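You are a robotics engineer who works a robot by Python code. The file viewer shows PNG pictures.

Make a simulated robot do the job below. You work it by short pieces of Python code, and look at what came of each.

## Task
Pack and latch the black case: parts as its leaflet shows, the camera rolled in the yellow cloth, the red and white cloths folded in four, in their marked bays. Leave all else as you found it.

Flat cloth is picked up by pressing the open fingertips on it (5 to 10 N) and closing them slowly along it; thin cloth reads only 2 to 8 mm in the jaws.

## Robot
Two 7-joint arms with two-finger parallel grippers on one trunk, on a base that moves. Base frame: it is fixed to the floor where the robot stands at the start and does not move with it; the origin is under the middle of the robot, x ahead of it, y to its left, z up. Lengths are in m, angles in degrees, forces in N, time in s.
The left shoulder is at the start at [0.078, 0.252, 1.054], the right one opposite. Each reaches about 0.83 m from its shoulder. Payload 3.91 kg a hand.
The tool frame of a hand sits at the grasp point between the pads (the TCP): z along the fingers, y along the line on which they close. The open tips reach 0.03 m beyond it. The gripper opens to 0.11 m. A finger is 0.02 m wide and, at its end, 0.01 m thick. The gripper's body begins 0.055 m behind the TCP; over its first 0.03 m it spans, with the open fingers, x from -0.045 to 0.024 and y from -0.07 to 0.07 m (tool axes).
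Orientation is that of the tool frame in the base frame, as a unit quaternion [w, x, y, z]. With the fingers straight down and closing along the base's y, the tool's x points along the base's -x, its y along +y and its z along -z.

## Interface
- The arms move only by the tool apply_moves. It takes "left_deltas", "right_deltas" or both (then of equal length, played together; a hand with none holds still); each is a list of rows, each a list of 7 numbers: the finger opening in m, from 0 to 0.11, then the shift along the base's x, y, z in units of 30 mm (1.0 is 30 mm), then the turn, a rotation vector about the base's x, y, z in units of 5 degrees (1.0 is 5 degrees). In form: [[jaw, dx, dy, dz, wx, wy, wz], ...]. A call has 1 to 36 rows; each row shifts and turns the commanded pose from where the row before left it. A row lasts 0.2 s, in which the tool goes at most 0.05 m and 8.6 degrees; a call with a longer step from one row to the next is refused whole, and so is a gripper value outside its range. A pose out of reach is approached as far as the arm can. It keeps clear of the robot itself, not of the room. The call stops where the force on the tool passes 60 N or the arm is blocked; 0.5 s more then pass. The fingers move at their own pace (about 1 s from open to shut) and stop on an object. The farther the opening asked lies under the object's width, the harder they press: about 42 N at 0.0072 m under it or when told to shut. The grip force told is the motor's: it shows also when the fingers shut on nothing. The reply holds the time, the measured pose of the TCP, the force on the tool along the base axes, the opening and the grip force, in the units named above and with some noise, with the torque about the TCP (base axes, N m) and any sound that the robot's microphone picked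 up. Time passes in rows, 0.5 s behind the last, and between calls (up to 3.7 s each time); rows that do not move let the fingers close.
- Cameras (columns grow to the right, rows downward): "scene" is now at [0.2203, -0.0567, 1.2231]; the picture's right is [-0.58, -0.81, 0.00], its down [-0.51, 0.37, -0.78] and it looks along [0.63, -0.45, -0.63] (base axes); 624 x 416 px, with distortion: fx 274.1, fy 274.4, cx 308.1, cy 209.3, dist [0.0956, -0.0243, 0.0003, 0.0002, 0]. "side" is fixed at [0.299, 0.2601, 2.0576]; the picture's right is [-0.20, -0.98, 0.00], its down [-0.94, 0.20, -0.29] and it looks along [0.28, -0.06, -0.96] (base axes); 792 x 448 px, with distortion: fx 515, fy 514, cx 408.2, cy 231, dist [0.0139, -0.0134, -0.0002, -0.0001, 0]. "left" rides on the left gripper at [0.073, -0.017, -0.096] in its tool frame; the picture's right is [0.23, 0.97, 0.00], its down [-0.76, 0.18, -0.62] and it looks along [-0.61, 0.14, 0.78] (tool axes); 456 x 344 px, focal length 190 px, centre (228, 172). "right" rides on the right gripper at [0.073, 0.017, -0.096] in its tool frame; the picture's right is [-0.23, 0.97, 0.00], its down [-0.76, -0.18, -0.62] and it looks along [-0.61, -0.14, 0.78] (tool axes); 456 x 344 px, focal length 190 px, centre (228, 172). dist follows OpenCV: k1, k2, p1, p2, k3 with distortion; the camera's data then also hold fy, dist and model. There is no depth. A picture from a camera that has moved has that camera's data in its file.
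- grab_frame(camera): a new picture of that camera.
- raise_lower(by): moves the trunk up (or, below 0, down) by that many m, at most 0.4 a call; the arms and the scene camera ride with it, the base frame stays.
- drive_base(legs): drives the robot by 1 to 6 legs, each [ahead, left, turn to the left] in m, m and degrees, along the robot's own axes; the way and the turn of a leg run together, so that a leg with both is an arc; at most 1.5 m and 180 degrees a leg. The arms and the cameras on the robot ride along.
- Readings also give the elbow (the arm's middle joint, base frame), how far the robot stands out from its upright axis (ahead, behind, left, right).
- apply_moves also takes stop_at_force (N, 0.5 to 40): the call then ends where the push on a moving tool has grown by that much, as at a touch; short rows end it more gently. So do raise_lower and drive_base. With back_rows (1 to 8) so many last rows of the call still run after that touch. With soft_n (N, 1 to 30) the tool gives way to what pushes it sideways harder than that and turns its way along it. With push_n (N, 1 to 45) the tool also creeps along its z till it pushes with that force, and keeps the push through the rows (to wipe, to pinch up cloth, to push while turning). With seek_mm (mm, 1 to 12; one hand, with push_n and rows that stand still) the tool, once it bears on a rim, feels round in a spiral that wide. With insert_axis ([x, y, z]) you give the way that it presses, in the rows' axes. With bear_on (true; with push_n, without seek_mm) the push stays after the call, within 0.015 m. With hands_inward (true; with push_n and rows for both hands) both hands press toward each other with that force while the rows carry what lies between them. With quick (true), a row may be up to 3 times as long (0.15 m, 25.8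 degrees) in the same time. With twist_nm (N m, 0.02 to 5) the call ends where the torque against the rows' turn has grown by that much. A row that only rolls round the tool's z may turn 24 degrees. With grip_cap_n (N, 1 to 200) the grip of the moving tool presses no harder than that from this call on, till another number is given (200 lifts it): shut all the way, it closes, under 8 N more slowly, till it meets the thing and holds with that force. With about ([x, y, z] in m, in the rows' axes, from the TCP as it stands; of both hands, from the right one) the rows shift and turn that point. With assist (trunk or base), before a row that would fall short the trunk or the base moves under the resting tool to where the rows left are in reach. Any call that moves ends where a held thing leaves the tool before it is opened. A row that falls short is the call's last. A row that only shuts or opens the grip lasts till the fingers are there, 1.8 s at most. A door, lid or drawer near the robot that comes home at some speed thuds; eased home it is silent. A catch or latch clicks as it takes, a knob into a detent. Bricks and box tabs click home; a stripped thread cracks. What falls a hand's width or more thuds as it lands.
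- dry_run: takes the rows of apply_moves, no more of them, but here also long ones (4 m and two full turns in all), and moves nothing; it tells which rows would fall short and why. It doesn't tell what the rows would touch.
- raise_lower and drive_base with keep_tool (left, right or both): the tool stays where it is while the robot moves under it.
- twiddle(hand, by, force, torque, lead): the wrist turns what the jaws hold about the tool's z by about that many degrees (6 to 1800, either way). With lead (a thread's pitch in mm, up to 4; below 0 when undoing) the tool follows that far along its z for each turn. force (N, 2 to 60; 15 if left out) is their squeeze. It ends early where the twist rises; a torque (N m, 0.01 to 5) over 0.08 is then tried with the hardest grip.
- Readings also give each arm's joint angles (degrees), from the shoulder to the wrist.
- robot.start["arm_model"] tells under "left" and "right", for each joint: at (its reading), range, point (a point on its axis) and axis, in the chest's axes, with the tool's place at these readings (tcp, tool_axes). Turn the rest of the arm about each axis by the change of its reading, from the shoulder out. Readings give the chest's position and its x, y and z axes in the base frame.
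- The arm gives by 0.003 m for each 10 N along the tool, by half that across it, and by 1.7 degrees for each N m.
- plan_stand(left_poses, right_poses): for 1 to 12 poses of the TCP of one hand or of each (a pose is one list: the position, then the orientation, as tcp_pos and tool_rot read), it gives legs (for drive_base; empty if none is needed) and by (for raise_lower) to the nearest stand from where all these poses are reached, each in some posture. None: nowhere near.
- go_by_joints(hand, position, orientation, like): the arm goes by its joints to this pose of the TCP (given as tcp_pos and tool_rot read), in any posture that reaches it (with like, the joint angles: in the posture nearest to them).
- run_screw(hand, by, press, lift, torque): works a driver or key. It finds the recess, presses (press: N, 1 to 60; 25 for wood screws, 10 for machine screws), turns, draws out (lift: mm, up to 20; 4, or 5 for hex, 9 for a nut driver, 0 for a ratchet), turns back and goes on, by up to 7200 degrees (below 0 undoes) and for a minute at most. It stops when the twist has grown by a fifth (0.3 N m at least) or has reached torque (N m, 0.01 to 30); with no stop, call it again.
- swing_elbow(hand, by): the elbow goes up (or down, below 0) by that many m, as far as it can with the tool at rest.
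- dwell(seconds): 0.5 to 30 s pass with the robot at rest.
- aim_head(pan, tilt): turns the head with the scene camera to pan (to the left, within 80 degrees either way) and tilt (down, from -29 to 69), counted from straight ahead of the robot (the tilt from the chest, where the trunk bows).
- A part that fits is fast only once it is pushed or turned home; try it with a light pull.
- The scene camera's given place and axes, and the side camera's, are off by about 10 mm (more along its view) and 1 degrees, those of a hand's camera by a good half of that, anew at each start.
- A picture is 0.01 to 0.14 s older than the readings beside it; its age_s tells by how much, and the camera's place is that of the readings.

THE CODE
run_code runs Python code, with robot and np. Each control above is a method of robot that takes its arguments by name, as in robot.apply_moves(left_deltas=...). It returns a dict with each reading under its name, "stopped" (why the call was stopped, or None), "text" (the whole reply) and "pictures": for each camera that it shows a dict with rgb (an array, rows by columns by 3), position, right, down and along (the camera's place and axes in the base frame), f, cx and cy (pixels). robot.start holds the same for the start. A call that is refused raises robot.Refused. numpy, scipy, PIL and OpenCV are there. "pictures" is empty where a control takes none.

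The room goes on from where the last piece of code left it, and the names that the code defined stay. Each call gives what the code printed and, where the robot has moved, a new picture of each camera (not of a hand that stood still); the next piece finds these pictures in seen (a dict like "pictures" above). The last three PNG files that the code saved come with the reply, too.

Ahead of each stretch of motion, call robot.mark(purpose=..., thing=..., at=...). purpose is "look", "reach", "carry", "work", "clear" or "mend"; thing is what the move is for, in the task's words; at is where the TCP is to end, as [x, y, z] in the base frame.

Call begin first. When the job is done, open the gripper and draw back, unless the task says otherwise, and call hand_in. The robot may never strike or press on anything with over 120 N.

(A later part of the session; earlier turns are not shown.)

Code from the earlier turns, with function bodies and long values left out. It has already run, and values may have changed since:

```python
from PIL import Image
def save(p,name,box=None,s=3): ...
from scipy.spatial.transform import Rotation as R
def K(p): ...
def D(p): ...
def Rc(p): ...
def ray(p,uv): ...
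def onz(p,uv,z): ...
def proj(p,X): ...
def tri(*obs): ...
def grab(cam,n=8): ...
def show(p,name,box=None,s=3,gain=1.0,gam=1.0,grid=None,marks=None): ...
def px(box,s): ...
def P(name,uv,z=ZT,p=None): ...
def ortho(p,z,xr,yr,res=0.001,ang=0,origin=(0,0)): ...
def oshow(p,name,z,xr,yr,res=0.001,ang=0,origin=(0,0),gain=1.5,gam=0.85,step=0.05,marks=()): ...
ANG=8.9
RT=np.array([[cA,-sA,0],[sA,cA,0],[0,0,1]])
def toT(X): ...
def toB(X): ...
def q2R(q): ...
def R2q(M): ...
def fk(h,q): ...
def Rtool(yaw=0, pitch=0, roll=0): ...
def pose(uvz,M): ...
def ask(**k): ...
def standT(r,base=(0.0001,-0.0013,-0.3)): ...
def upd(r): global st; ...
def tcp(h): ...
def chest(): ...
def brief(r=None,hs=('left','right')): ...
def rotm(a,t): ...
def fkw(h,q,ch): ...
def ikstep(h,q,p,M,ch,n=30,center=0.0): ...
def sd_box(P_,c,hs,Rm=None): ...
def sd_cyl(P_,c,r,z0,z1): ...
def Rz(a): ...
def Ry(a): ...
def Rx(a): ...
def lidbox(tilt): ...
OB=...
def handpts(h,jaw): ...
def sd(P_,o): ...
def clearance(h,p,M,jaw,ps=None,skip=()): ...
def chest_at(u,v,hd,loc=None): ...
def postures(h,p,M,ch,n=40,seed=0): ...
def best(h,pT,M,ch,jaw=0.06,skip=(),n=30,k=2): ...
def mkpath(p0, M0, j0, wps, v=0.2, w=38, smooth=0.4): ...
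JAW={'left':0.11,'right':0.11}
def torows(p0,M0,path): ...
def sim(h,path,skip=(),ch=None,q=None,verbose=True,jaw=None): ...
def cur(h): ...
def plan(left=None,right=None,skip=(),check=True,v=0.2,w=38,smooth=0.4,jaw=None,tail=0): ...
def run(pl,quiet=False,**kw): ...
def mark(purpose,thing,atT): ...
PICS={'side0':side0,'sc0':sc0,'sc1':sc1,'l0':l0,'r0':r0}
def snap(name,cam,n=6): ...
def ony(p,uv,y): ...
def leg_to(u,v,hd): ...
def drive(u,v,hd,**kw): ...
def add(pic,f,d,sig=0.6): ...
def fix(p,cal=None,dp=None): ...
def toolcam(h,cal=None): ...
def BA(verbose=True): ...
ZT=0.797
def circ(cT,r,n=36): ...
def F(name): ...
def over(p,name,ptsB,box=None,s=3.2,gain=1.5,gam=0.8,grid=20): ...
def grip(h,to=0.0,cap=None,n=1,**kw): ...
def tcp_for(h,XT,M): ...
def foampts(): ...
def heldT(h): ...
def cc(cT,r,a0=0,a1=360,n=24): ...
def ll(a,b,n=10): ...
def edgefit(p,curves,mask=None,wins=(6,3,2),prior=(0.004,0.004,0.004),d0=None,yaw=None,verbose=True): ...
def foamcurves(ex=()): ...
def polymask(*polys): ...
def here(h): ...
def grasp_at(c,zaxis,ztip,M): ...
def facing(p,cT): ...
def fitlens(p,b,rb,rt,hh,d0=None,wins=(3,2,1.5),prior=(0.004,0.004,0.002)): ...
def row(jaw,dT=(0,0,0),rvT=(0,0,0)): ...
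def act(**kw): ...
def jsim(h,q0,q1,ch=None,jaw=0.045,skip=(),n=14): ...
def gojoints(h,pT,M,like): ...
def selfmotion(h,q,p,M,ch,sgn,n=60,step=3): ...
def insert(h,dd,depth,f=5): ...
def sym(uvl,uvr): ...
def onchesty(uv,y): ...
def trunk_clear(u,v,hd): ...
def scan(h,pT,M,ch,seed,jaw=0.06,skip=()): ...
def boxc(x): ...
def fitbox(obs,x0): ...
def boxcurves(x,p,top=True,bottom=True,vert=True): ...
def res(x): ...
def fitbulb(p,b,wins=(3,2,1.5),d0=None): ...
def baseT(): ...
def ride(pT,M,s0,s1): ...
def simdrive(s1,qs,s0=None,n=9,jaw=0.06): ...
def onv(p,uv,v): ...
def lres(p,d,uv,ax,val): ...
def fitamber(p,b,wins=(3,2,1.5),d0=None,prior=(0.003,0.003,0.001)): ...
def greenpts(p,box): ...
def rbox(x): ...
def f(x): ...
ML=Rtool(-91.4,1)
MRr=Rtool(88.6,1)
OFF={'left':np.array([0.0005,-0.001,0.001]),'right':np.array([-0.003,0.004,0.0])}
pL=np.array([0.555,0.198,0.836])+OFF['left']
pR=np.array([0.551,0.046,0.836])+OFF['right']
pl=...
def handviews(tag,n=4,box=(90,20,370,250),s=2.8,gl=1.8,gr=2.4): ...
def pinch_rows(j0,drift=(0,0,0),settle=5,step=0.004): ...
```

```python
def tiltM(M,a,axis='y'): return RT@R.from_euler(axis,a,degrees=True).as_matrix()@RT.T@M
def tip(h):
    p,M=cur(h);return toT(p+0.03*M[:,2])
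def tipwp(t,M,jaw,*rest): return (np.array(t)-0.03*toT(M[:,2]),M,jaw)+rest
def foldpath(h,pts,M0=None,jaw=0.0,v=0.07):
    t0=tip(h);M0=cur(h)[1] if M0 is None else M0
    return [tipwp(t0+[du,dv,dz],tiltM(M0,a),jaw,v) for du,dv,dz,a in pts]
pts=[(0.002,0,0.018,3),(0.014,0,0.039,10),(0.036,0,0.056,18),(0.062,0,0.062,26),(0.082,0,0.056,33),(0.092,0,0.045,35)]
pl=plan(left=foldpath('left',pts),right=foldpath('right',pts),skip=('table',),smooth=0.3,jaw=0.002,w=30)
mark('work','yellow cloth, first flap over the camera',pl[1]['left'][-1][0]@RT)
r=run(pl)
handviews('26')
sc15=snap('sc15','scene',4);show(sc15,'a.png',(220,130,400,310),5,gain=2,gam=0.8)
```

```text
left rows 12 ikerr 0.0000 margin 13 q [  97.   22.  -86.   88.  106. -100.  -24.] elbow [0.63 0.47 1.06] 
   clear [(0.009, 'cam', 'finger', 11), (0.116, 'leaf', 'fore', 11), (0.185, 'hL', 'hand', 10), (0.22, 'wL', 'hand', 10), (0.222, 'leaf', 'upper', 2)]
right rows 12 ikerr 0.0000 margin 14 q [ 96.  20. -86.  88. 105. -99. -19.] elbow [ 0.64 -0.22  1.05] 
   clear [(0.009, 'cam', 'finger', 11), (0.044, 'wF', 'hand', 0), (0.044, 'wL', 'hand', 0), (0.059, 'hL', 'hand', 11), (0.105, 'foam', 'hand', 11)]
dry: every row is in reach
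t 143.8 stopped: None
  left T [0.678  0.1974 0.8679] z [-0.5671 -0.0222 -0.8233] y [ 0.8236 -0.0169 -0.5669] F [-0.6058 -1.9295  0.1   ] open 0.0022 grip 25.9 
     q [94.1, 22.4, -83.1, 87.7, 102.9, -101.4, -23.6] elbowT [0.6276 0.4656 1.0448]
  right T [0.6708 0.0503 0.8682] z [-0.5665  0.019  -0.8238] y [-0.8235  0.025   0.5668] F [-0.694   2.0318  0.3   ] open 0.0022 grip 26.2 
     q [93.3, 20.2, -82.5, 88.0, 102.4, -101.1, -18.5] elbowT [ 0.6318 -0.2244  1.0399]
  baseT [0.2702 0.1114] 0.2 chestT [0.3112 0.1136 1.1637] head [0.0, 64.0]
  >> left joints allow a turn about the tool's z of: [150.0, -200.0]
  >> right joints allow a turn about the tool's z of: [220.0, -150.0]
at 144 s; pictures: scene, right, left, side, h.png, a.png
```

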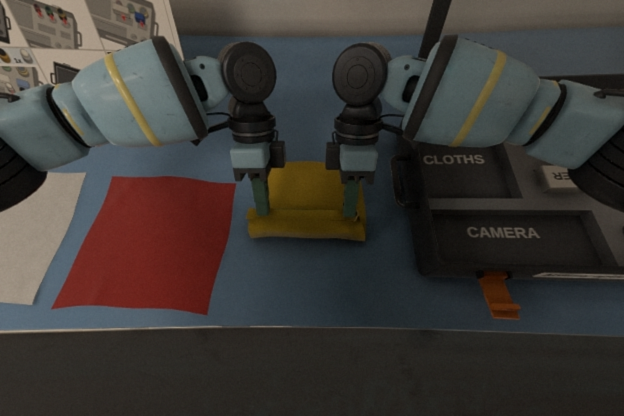

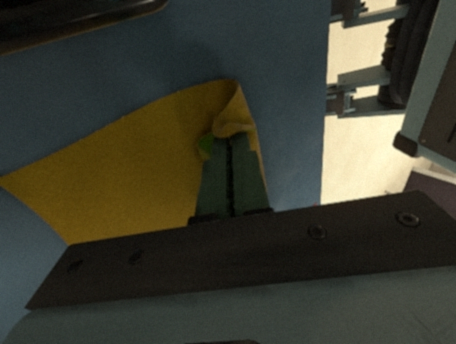

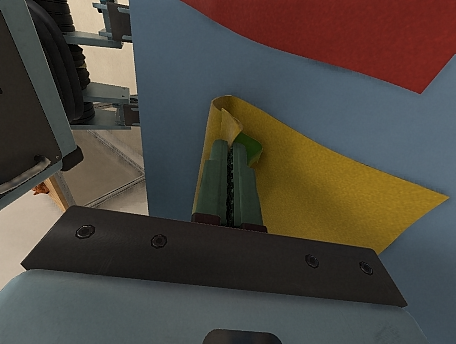

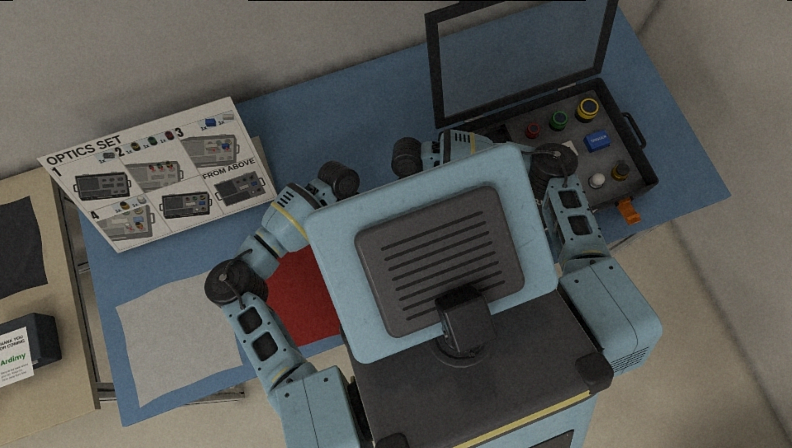

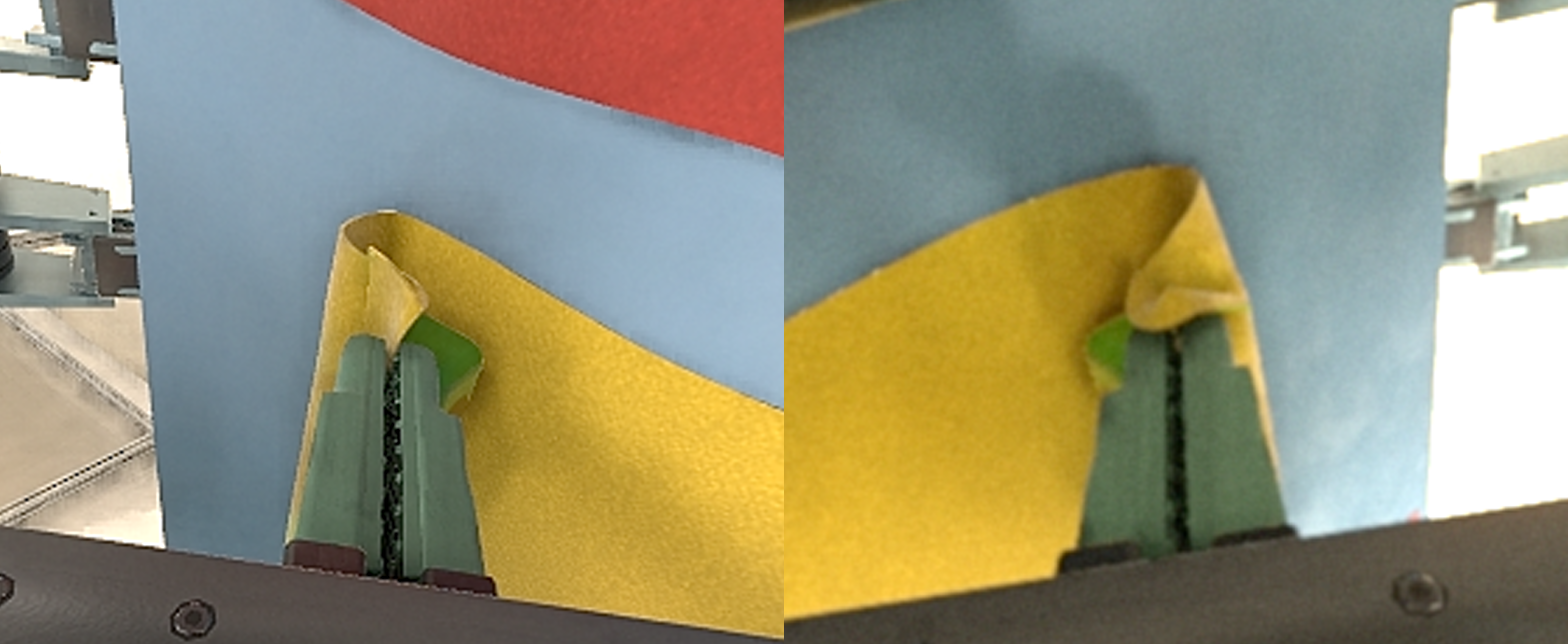

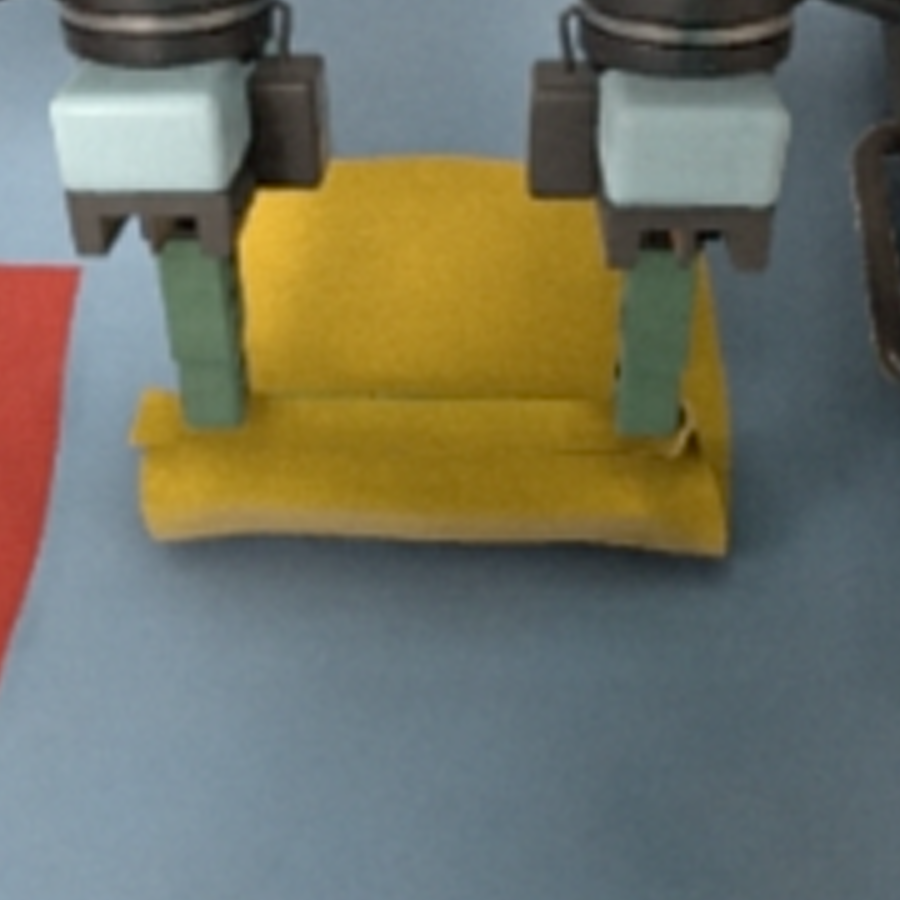

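```python
import inspect
p=snap('s100','scene',6)
show(p,'a.png',(150,130,480,416),3.2,gain=1.3,gam=0.85)
handviews('100')
print(here('left'),here('right'),tip('left'),tip('right'),baseT())
print(list(PICS.keys()))
```

```text
[0.678  0.1974 0.8679] [0.6708 0.0503 0.8682] [0.661  0.1967 0.8432] [0.6538 0.0509 0.8435] (np.float64(0.2701940861615057), np.float64(0.11143992015139303), 0.1999999999999993)
['side0', 'sc0', 'sc1', 'l0', 'r0', 'sc2', 'l1', 'r1', 'l2', 'sc3', 'side1', 'l3', 'r3', 'sc4', 'l4', 'l5', 'l6', 'sc5', 'l7', 'l8', 'r4', 'sc6', 'l9', 'r5', 'r6', 'r7', 'side2', 'l10', 'l11', 'l12', 'l13', 'l14', 'l15', 'l16', 'l17', 'l18', 'r8', 'sc7', 'r9', 'sc8', 'r10', 'sc9', 'r11', 'sc10', 'side3', 'sc11', 'r12', 'r13', 'r14', 'r15', 'r16', 'r17', 'l19', 'l20', 'sc12', 'sc13', 'l21', 'l22', 'sc14', 'l23', 'l24', 'r24', 'l25', 'r25', 'l26', 'r26', 'sc15', 's100', 'l100', 'r100']
at 144 s; pictures: a.png, h.png
```

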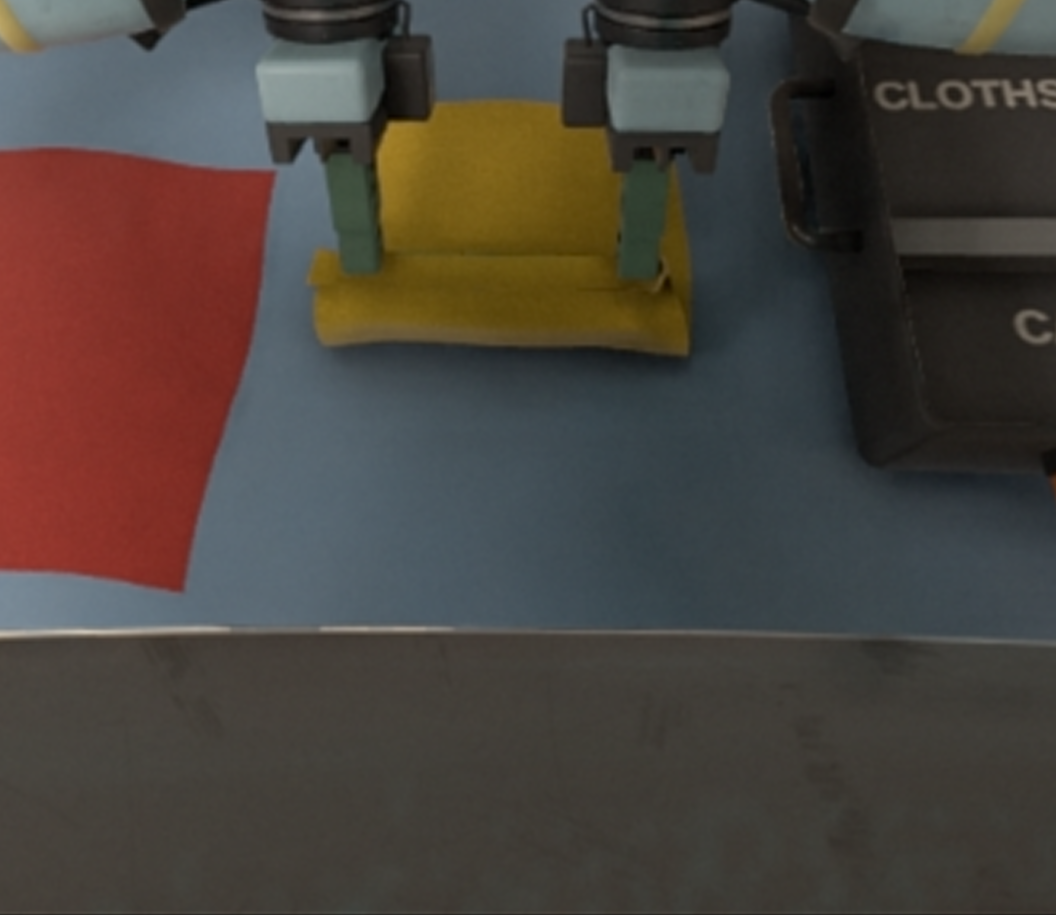

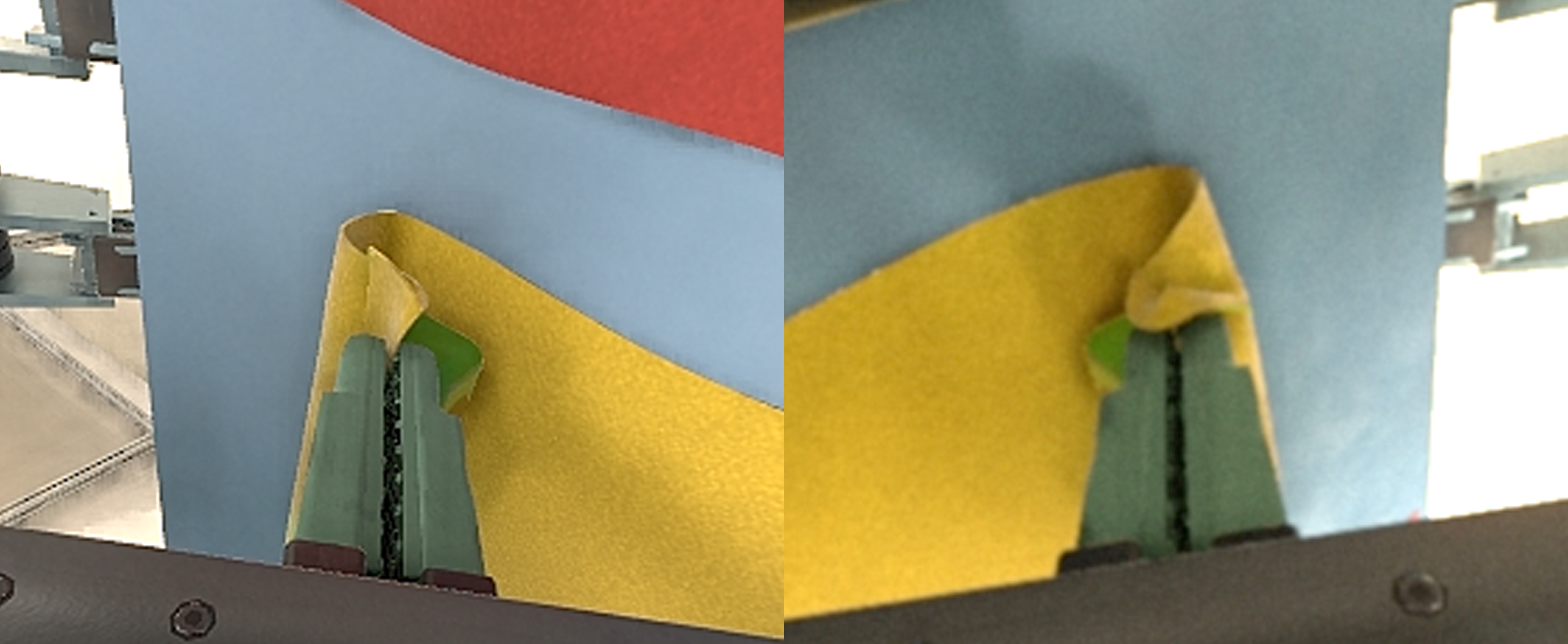

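```python
names=['sc0','sc1','l0','l1','sc2','l2','sc3','l3','sc4','l4','l5','l6']
W=Image.new('RGB',(4*456,3*344))
for i,n in enumerate(names):
    a=Image.fromarray(np.clip(np.asarray(PICS[n]['rgb'],float)*1.3,0,255).astype(np.uint8)).resize((456,344))
    W.paste(a,((i%4)*456,(i//4)*344))
W.save('a.png')
```

```text
at 144 s; pictures: a.png
```

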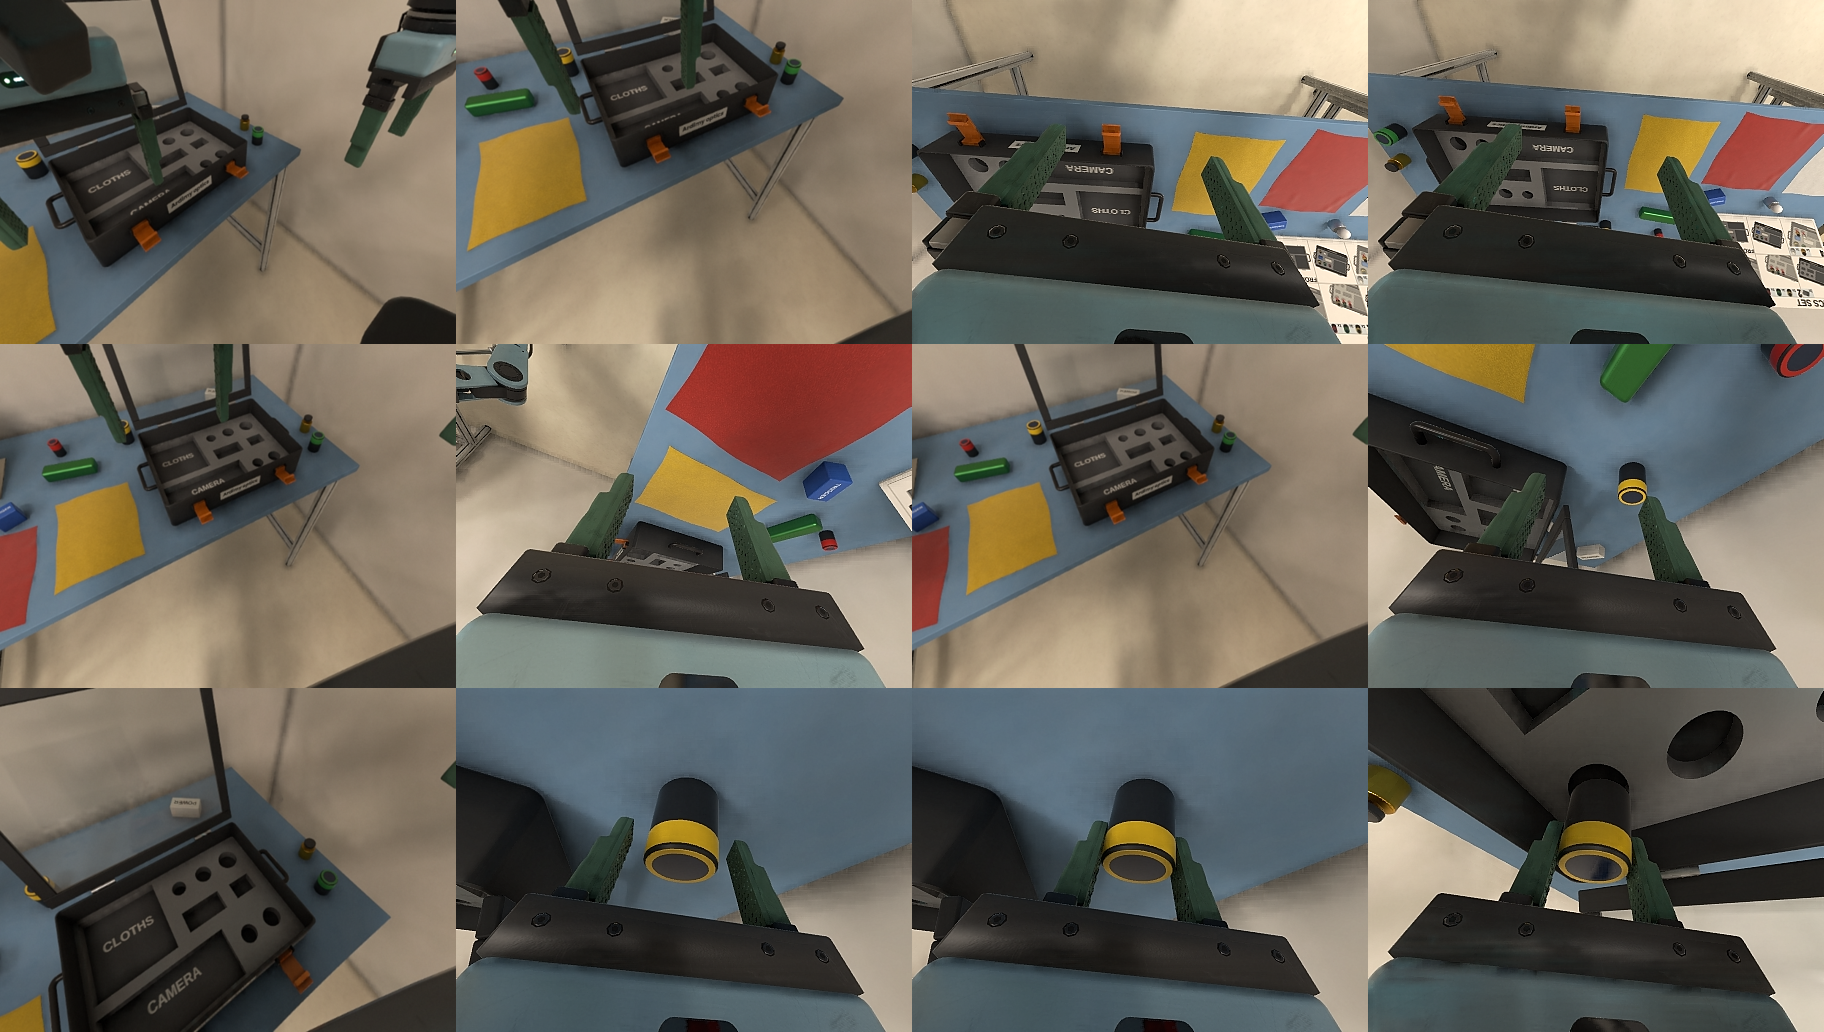

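```python
names=['side0','side1','side2','side3','sc5','sc6','sc7','sc8','sc9','sc10','sc11','sc12','sc13','sc14','l18','l19']
W=Image.new('RGB',(4*456,4*300))
for i,n in enumerate(names):
    a=Image.fromarray(np.clip(np.asarray(PICS[n]['rgb'],float)*1.2,0,255).astype(np.uint8)).resize((456,300))
    W.paste(a,((i%4)*456,(i//4)*300))
W.save('a.png')
```

```text
at 144 s; pictures: a.png
```

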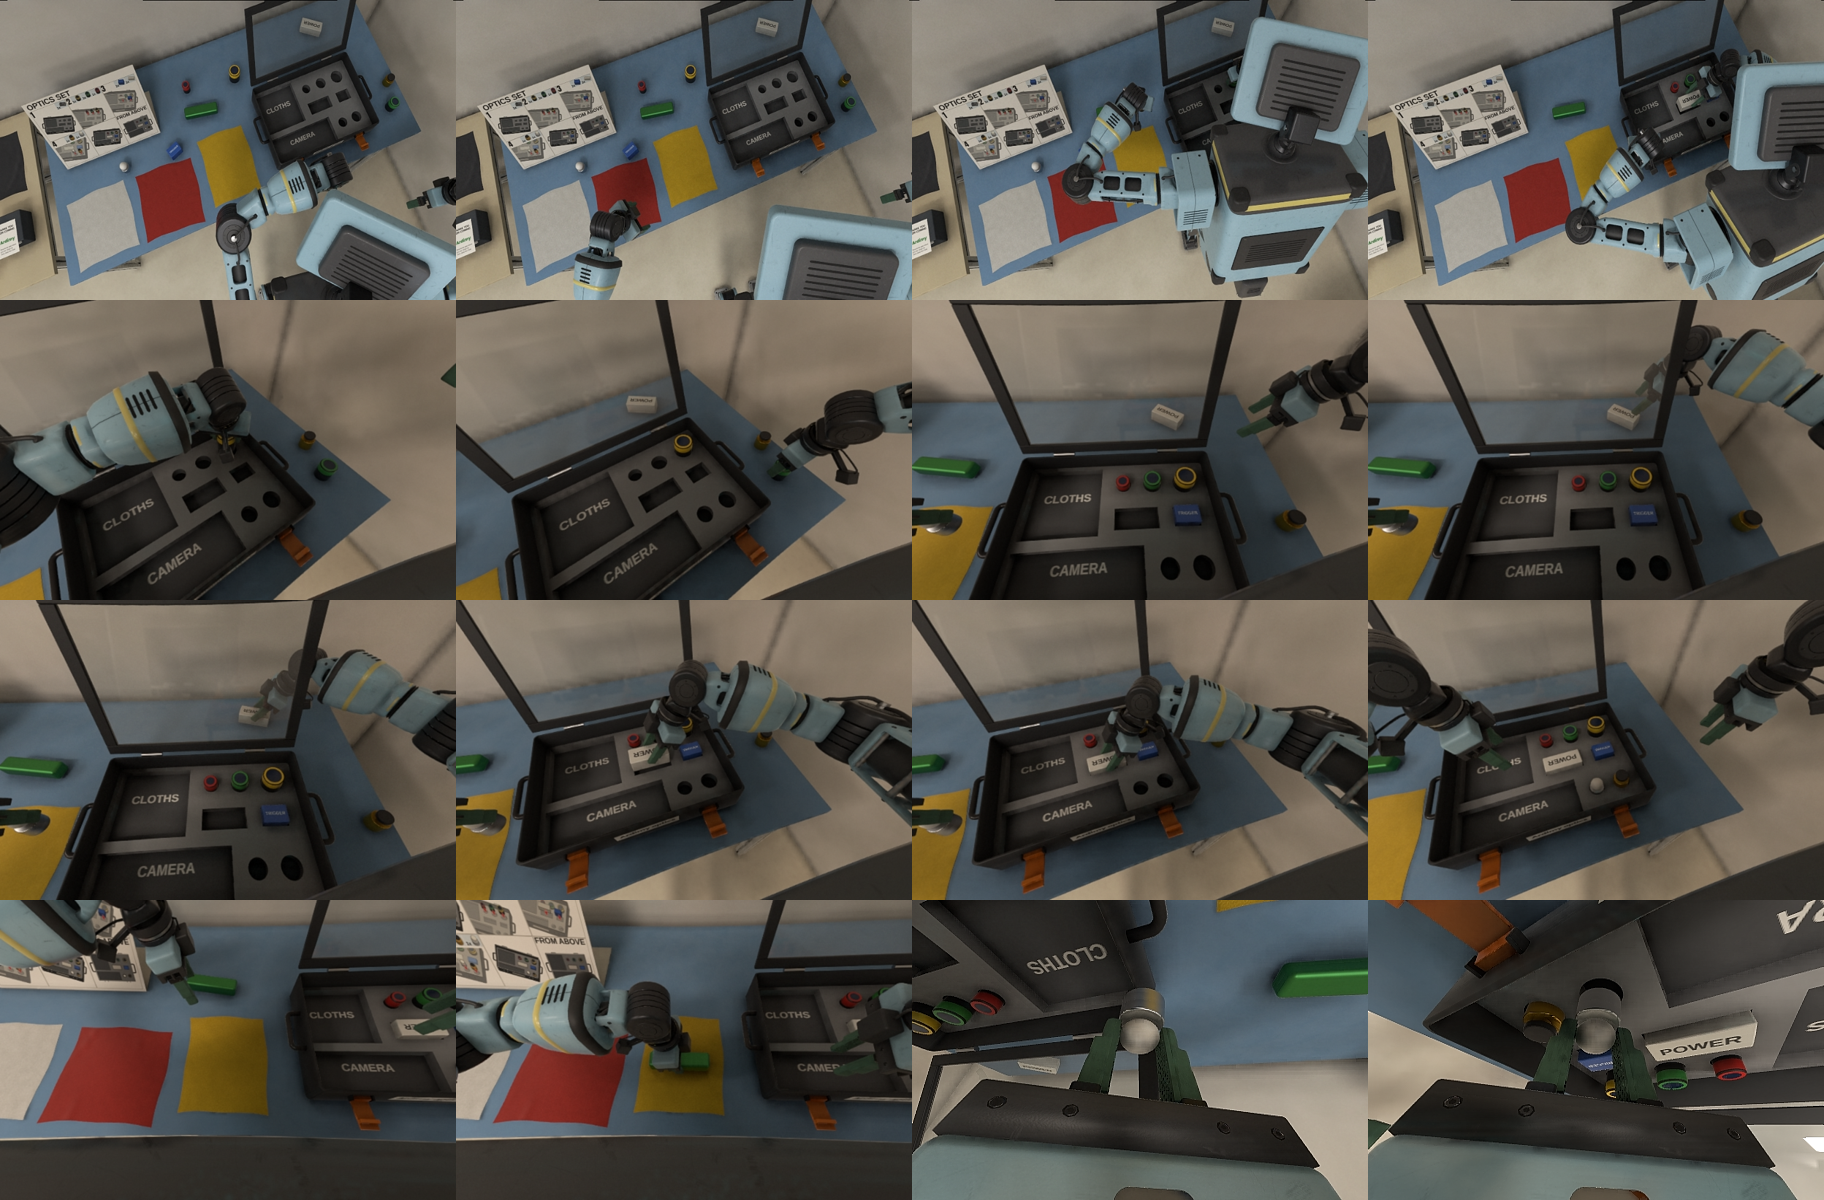

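```python
print(OFF, JAW)
oshow(F('s100'),'a.png',0.798,(0.56,0.86),(-0.05,0.3),0.0004,ANG,step=0.02)
```

```text
{'left': array([ 0.0005, -0.001 ,  0.001 ]), 'right': array([-0.003,  0.004,  0.   ])} {'left': 0.0, 'right': 0.0}
at 144 s; pictures: a.png
```

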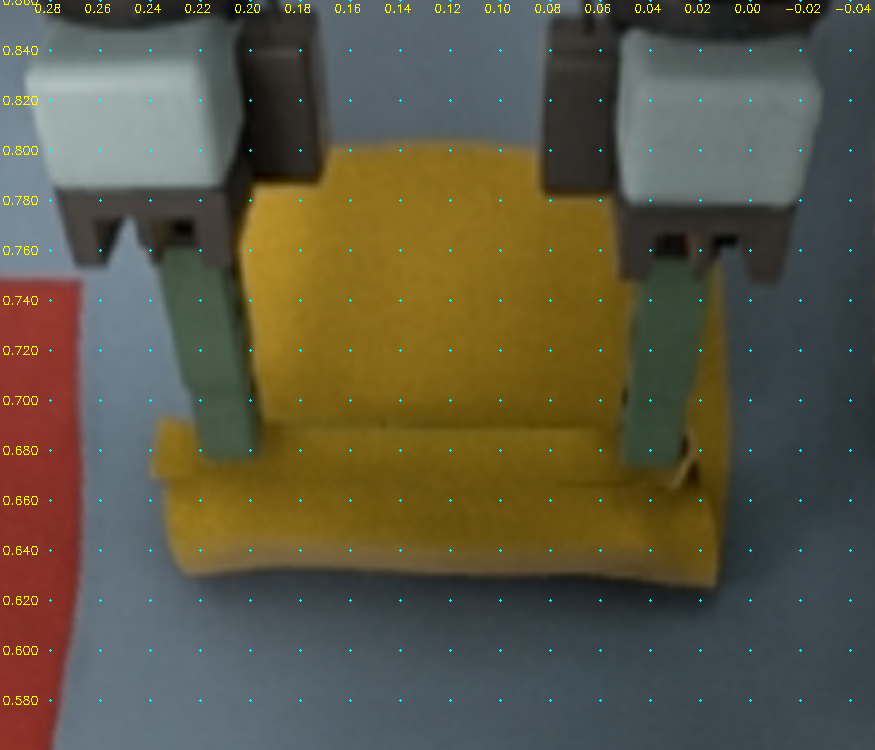

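```python
pL,M0L=cur('left');pR,M0R=cur('right')
backL=-toT(M0L[:,2]);backR=-toT(M0R[:,2])
eL=np.array([0.7745,0.196,0.838]);eR=np.array([0.7695,0.0505,0.838])
JAW['left']=JAW['right']=0.018
pl=plan(left=[(toT(pL)+backL*0.022+[0.004,0,0],M0L,0.026,0.08),(eL+[-0.015,0,0.035],tiltM(ML,8),0.032),(eL,ML,0.032,0.08)],
        right=[(toT(pR)+backR*0.022+[0.004,0,0],M0R,0.026,0.08),(eR+[-0.015,0,0.035],tiltM(MRr,8),0.032),(eR,MRr,0.032,0.08)],skip=('cam',))
print(len(pl[0]['left_deltas']))
print(np.round(toT(tiltM(ML,8)[:,2]),2),np.round(toT(M0L[:,2]),2))
```

```text
left rows 10 ikerr 0.0000 margin 13 q [100.  23. -91.  91.  77. -82. -23.] elbow [0.63 0.47 1.07] 
   clear [(0.011, 'table', 'finger', 9), (0.11, 'leaf', 'fore', 2), (0.186, 'hL', 'hand', 0), (0.22, 'wL', 'hand', 8)]
right rows 10 ikerr 0.0000 margin 14 q [100.  21. -91.  91.  76. -82. -18.] elbow [ 0.64 -0.23  1.07] 
   clear [(0.011, 'table', 'finger', 9), (0.043, 'wL', 'hand', 9), (0.052, 'hL', 'hand', 9), (0.072, 'hL', 'finger', 3), (0.089, 'foam', 'hand', 9)]
dry: every row is in reach
10
[-0.14 -0.02 -0.99] [-0.57 -0.02 -0.82]
at 144 s; pictures: scene, side
```

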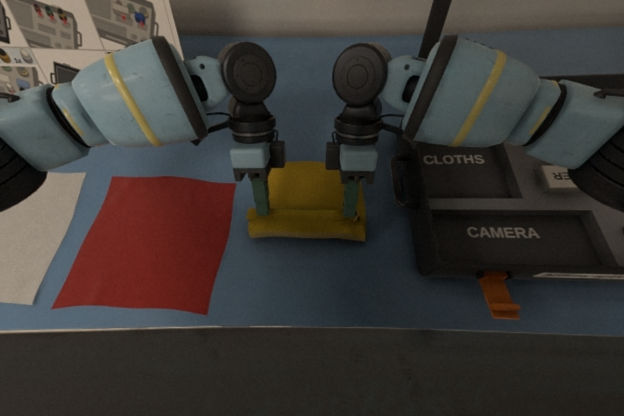

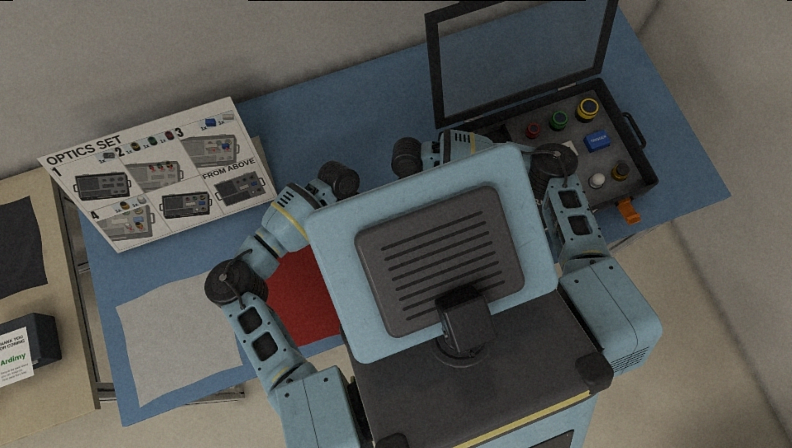

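```python
mark('clear','yellow cloth',here('left'))
act(left_deltas=[row(0.018)],right_deltas=[row(0.018)])
mark('reach','yellow cloth',eL)
pl=plan(left=[(toT(pL)+backL*0.022+[0.004,0,0],M0L,0.026,0.08),(eL+[-0.015,0,0.035],tiltM(ML,8),0.032),(eL,ML,0.032,0.08)],
        right=[(toT(pR)+backR*0.022+[0.004,0,0],M0R,0.026,0.08),(eR+[-0.015,0,0.035],tiltM(MRr,8),0.032),(eR,MRr,0.032,0.08)],skip=('cam',),check=False)
run(pl)
p=snap('s101','scene',6)
show(p,'a.png',(200,110,420,290),5,gain=1.5,gam=0.85)
handviews('101',box=(40,20,416,260),s=2.2)
```

```text
t 144.3 stopped: None
  left T [0.6778 0.1976 0.8707] z [-0.5765 -0.0235 -0.8167] y [ 0.8171 -0.0188 -0.5762] F [-1.3522  0.4142  9.    ] open 0.0174 grip 0.0 
     q [94.2, 22.2, -82.8, 87.2, 103.6, -101.9, -23.8] elbowT [0.6276 0.4656 1.0448]
  right T [0.6703 0.0494 0.8699] z [-0.5748  0.0211 -0.818 ] y [-0.8177  0.024   0.5752] F [-0.9356 -0.1571  6.2   ] open 0.0178 grip 0.1 
     q [93.3, 20.3, -82.3, 87.7, 102.9, -101.4, -18.7] elbowT [ 0.6318 -0.2244  1.0399]
  baseT [0.2702 0.1114] 0.2 chestT [0.3102 0.1138 1.1641] head [0.0, 64.0]
  >> left joints allow a turn about the tool's z of: [150.0, -200.0]
  >> right joints allow a turn about the tool's z of: [220.0, -150.0]
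t 146.9 stopped: None
  left T [0.7746 0.196  0.8351] z [ 0.0043 -0.0146 -0.9999] y [ 0.9996 -0.0265  0.0047] F [-0.1976  0.0309 -0.2   ] open 0.0302 grip 0.0 
     q [97.0, 23.2, -87.7, 90.6, 73.5, -84.5, -23.9] elbowT [0.6314 0.47   1.0581]
  right T [0.7702 0.051  0.8364] z [ 0.0028  0.0154 -0.9999] y [-0.9996  0.028  -0.0024] F [ 0.0833 -0.1143  0.1   ] open 0.0323 grip 0.1 
     q [96.8, 21.0, -87.5, 90.3, 73.1, -85.1, -18.8] elbowT [ 0.6364 -0.2281  1.056 ]
  baseT [0.2702 0.1114] 0.2 chestT [0.3112 0.1138 1.1636] head [0.0, 64.0]
  >> left joints allow a turn about the tool's z of: [150.0, -210.0]
  >> right joints allow a turn about the tool's z of: [210.0, -150.0]
at 147 s; pictures: scene, right, left, side, a.png, h.png
```

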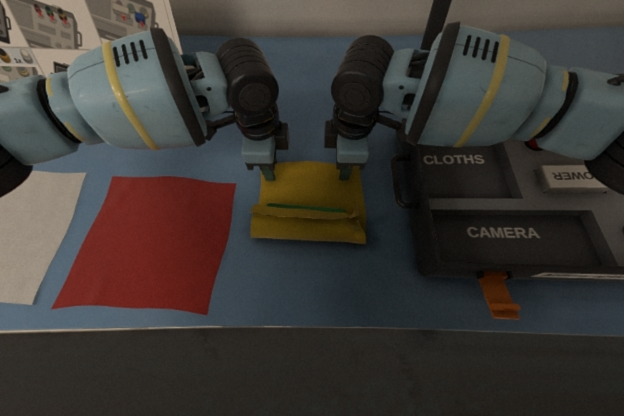

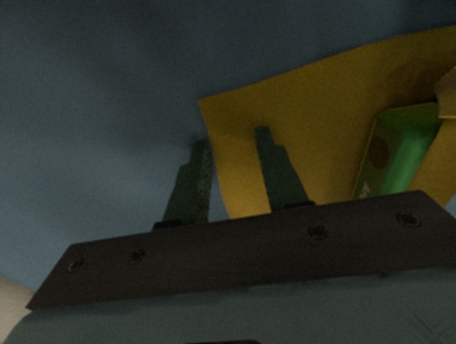

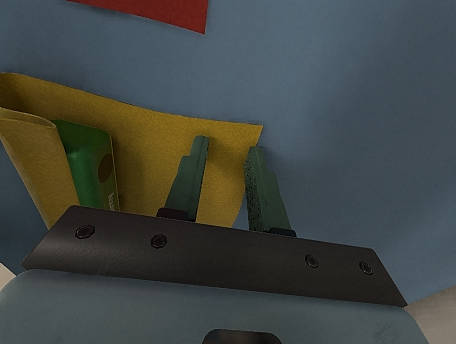

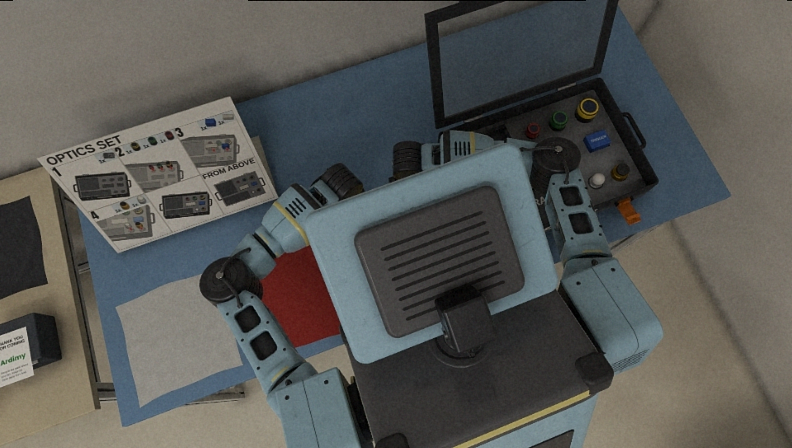

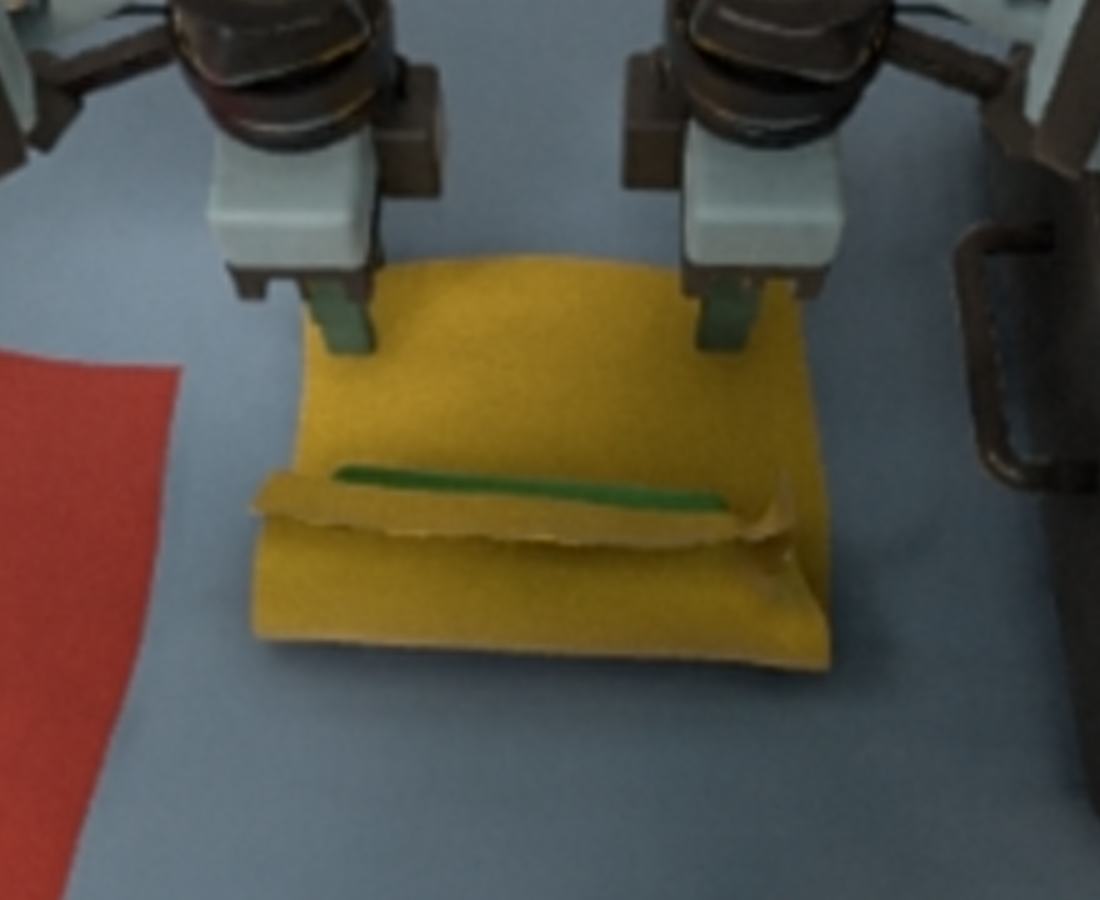

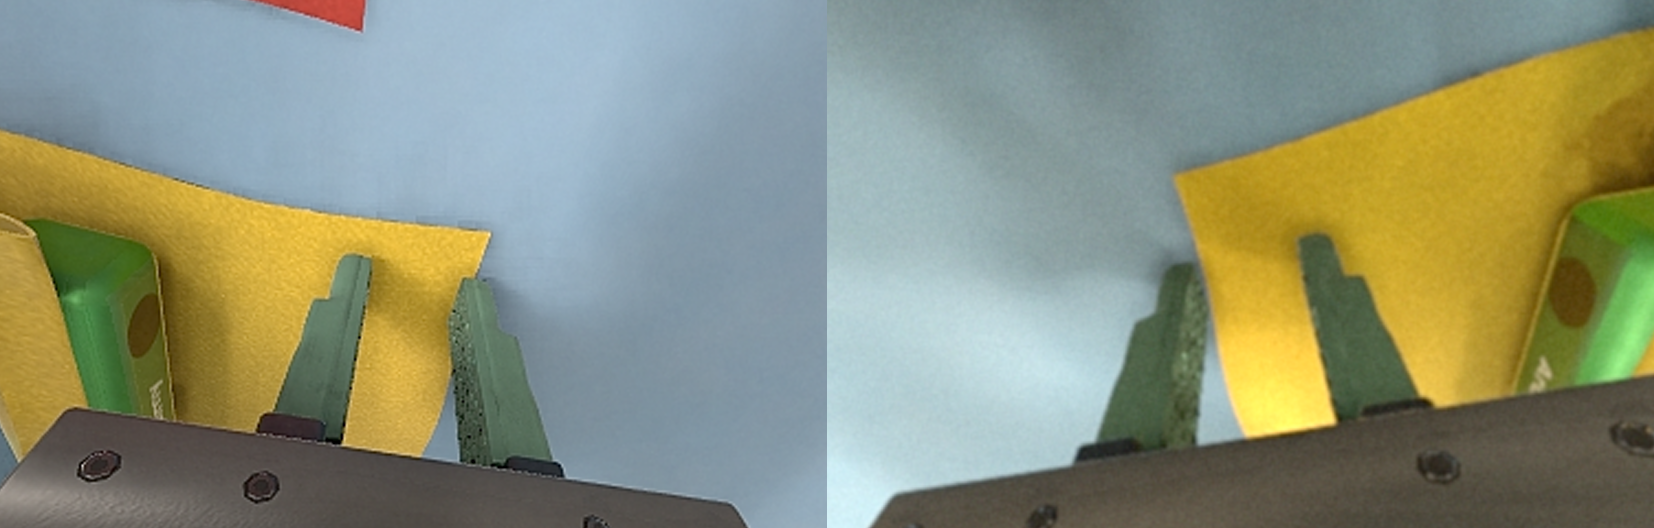

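```python
oshow(F('l101'),'t1.png',0.798,(0.60,0.84),(0.10,0.26),0.0003,ANG,step=0.02,gain=1.8,marks=[here('left')[:2]])
oshow(F('r101'),'t2.png',0.798,(0.60,0.84),(-0.02,0.14),0.0003,ANG,step=0.02,gain=2.4,marks=[here('right')[:2]])
a,b=Image.open('t1.png'),Image.open('t2.png');im=Image.new('RGB',(a.width*2,a.height));im.paste(a,(0,0));im.paste(b,(a.width,0));im.save('h.png')
import os;os.remove('t1.png');os.remove('t2.png')
oshow(F('s101'),'a.png',0.835,(0.56,0.82),(-0.03,0.28),0.0004,ANG,step=0.02)
```

```text
at 147 s; pictures: h.png, a.png
```

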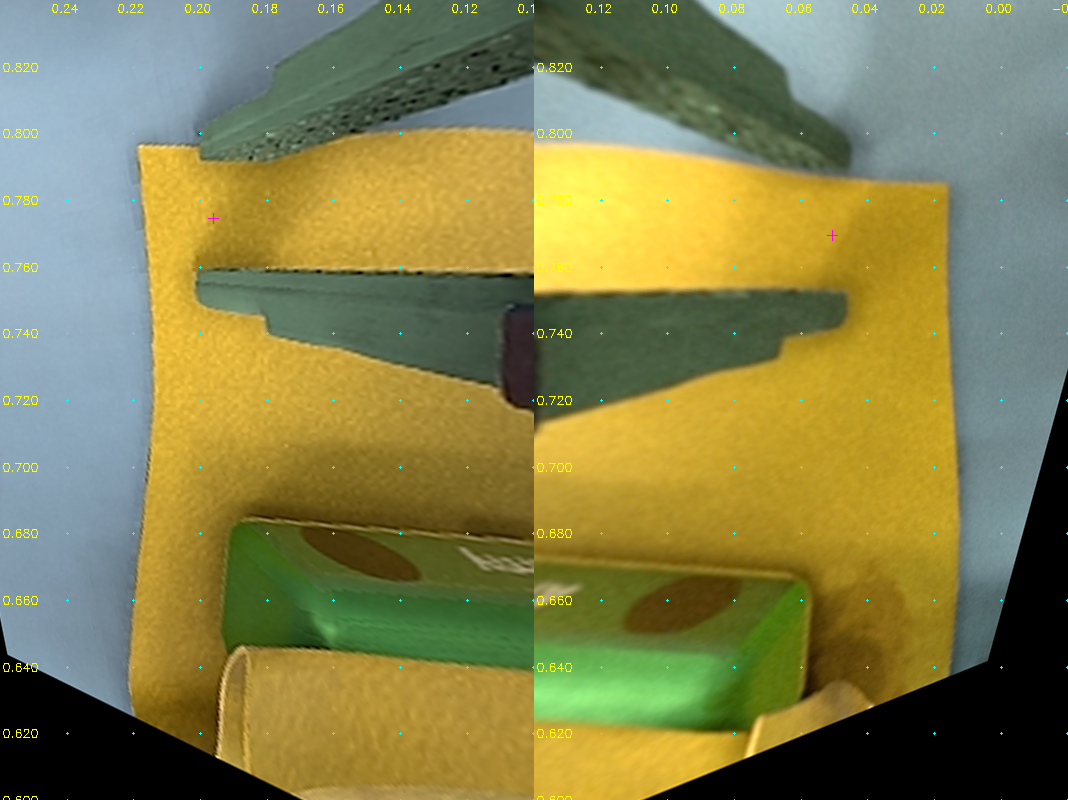

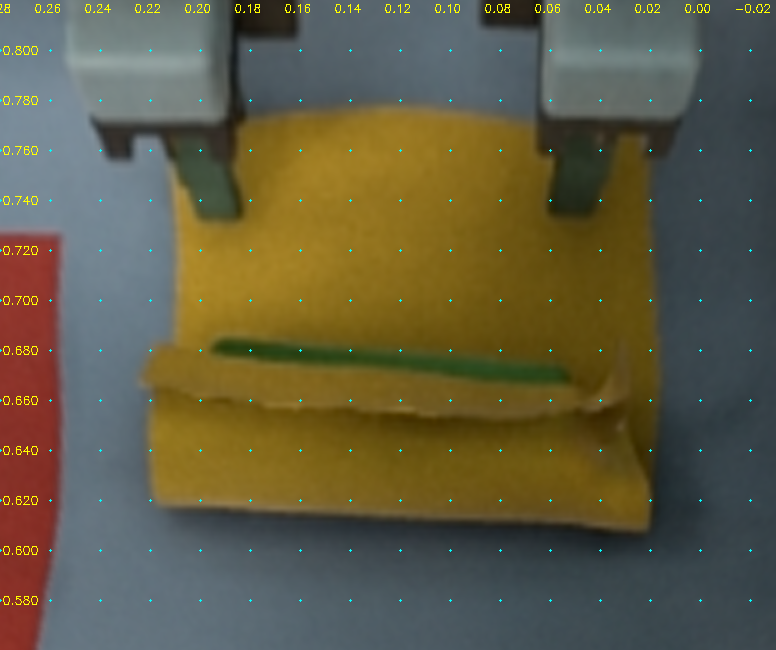

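```python
mark('work','yellow cloth',[0.76,0.196,0.831])
rl=pinch_rows(0.032,(-0.014,0,0));rr=pinch_rows(0.032,(-0.014,0,0))
rr[0]=row(0.032,(-0.005,0,0))
act(left_deltas=rl,right_deltas=rr,push_n=7,grip_cap_n=25)
handviews('102',box=(60,20,396,250),s=2.4)
```

```text
t 150.2 stopped: None
  left T [0.763  0.1953 0.8305] z [ 0.0159 -0.0128 -0.9998] y [ 0.9995 -0.0279  0.0162] F [ 4.7113 -0.9402  6.7   ] open 0.0022 grip 24.6 
     q [96.2, 24.0, -88.1, 93.5, 71.9, -84.4, -21.8] elbowT [0.628  0.4747 1.0541]
  right T [0.7532 0.0517 0.8281] z [ 0.0095  0.0105 -0.9999] y [-0.9995  0.0294 -0.0092] F [ 3.8376 -0.7022  6.4   ] open 0.0022 grip 25.5 
     q [95.5, 21.9, -88.1, 93.9, 71.2, -85.2, -15.6] elbowT [ 0.6324 -0.2337  1.0499]
  baseT [0.2702 0.1114] 0.2 chestT [0.3111 0.1136 1.1637] head [0.0, 64.0]
  >> left joints allow a turn about the tool's z of: [150.0, -210.0]
  >> right joints allow a turn about the tool's z of: [210.0, -160.0]
at 150 s; pictures: scene, right, left, side, h.png
```

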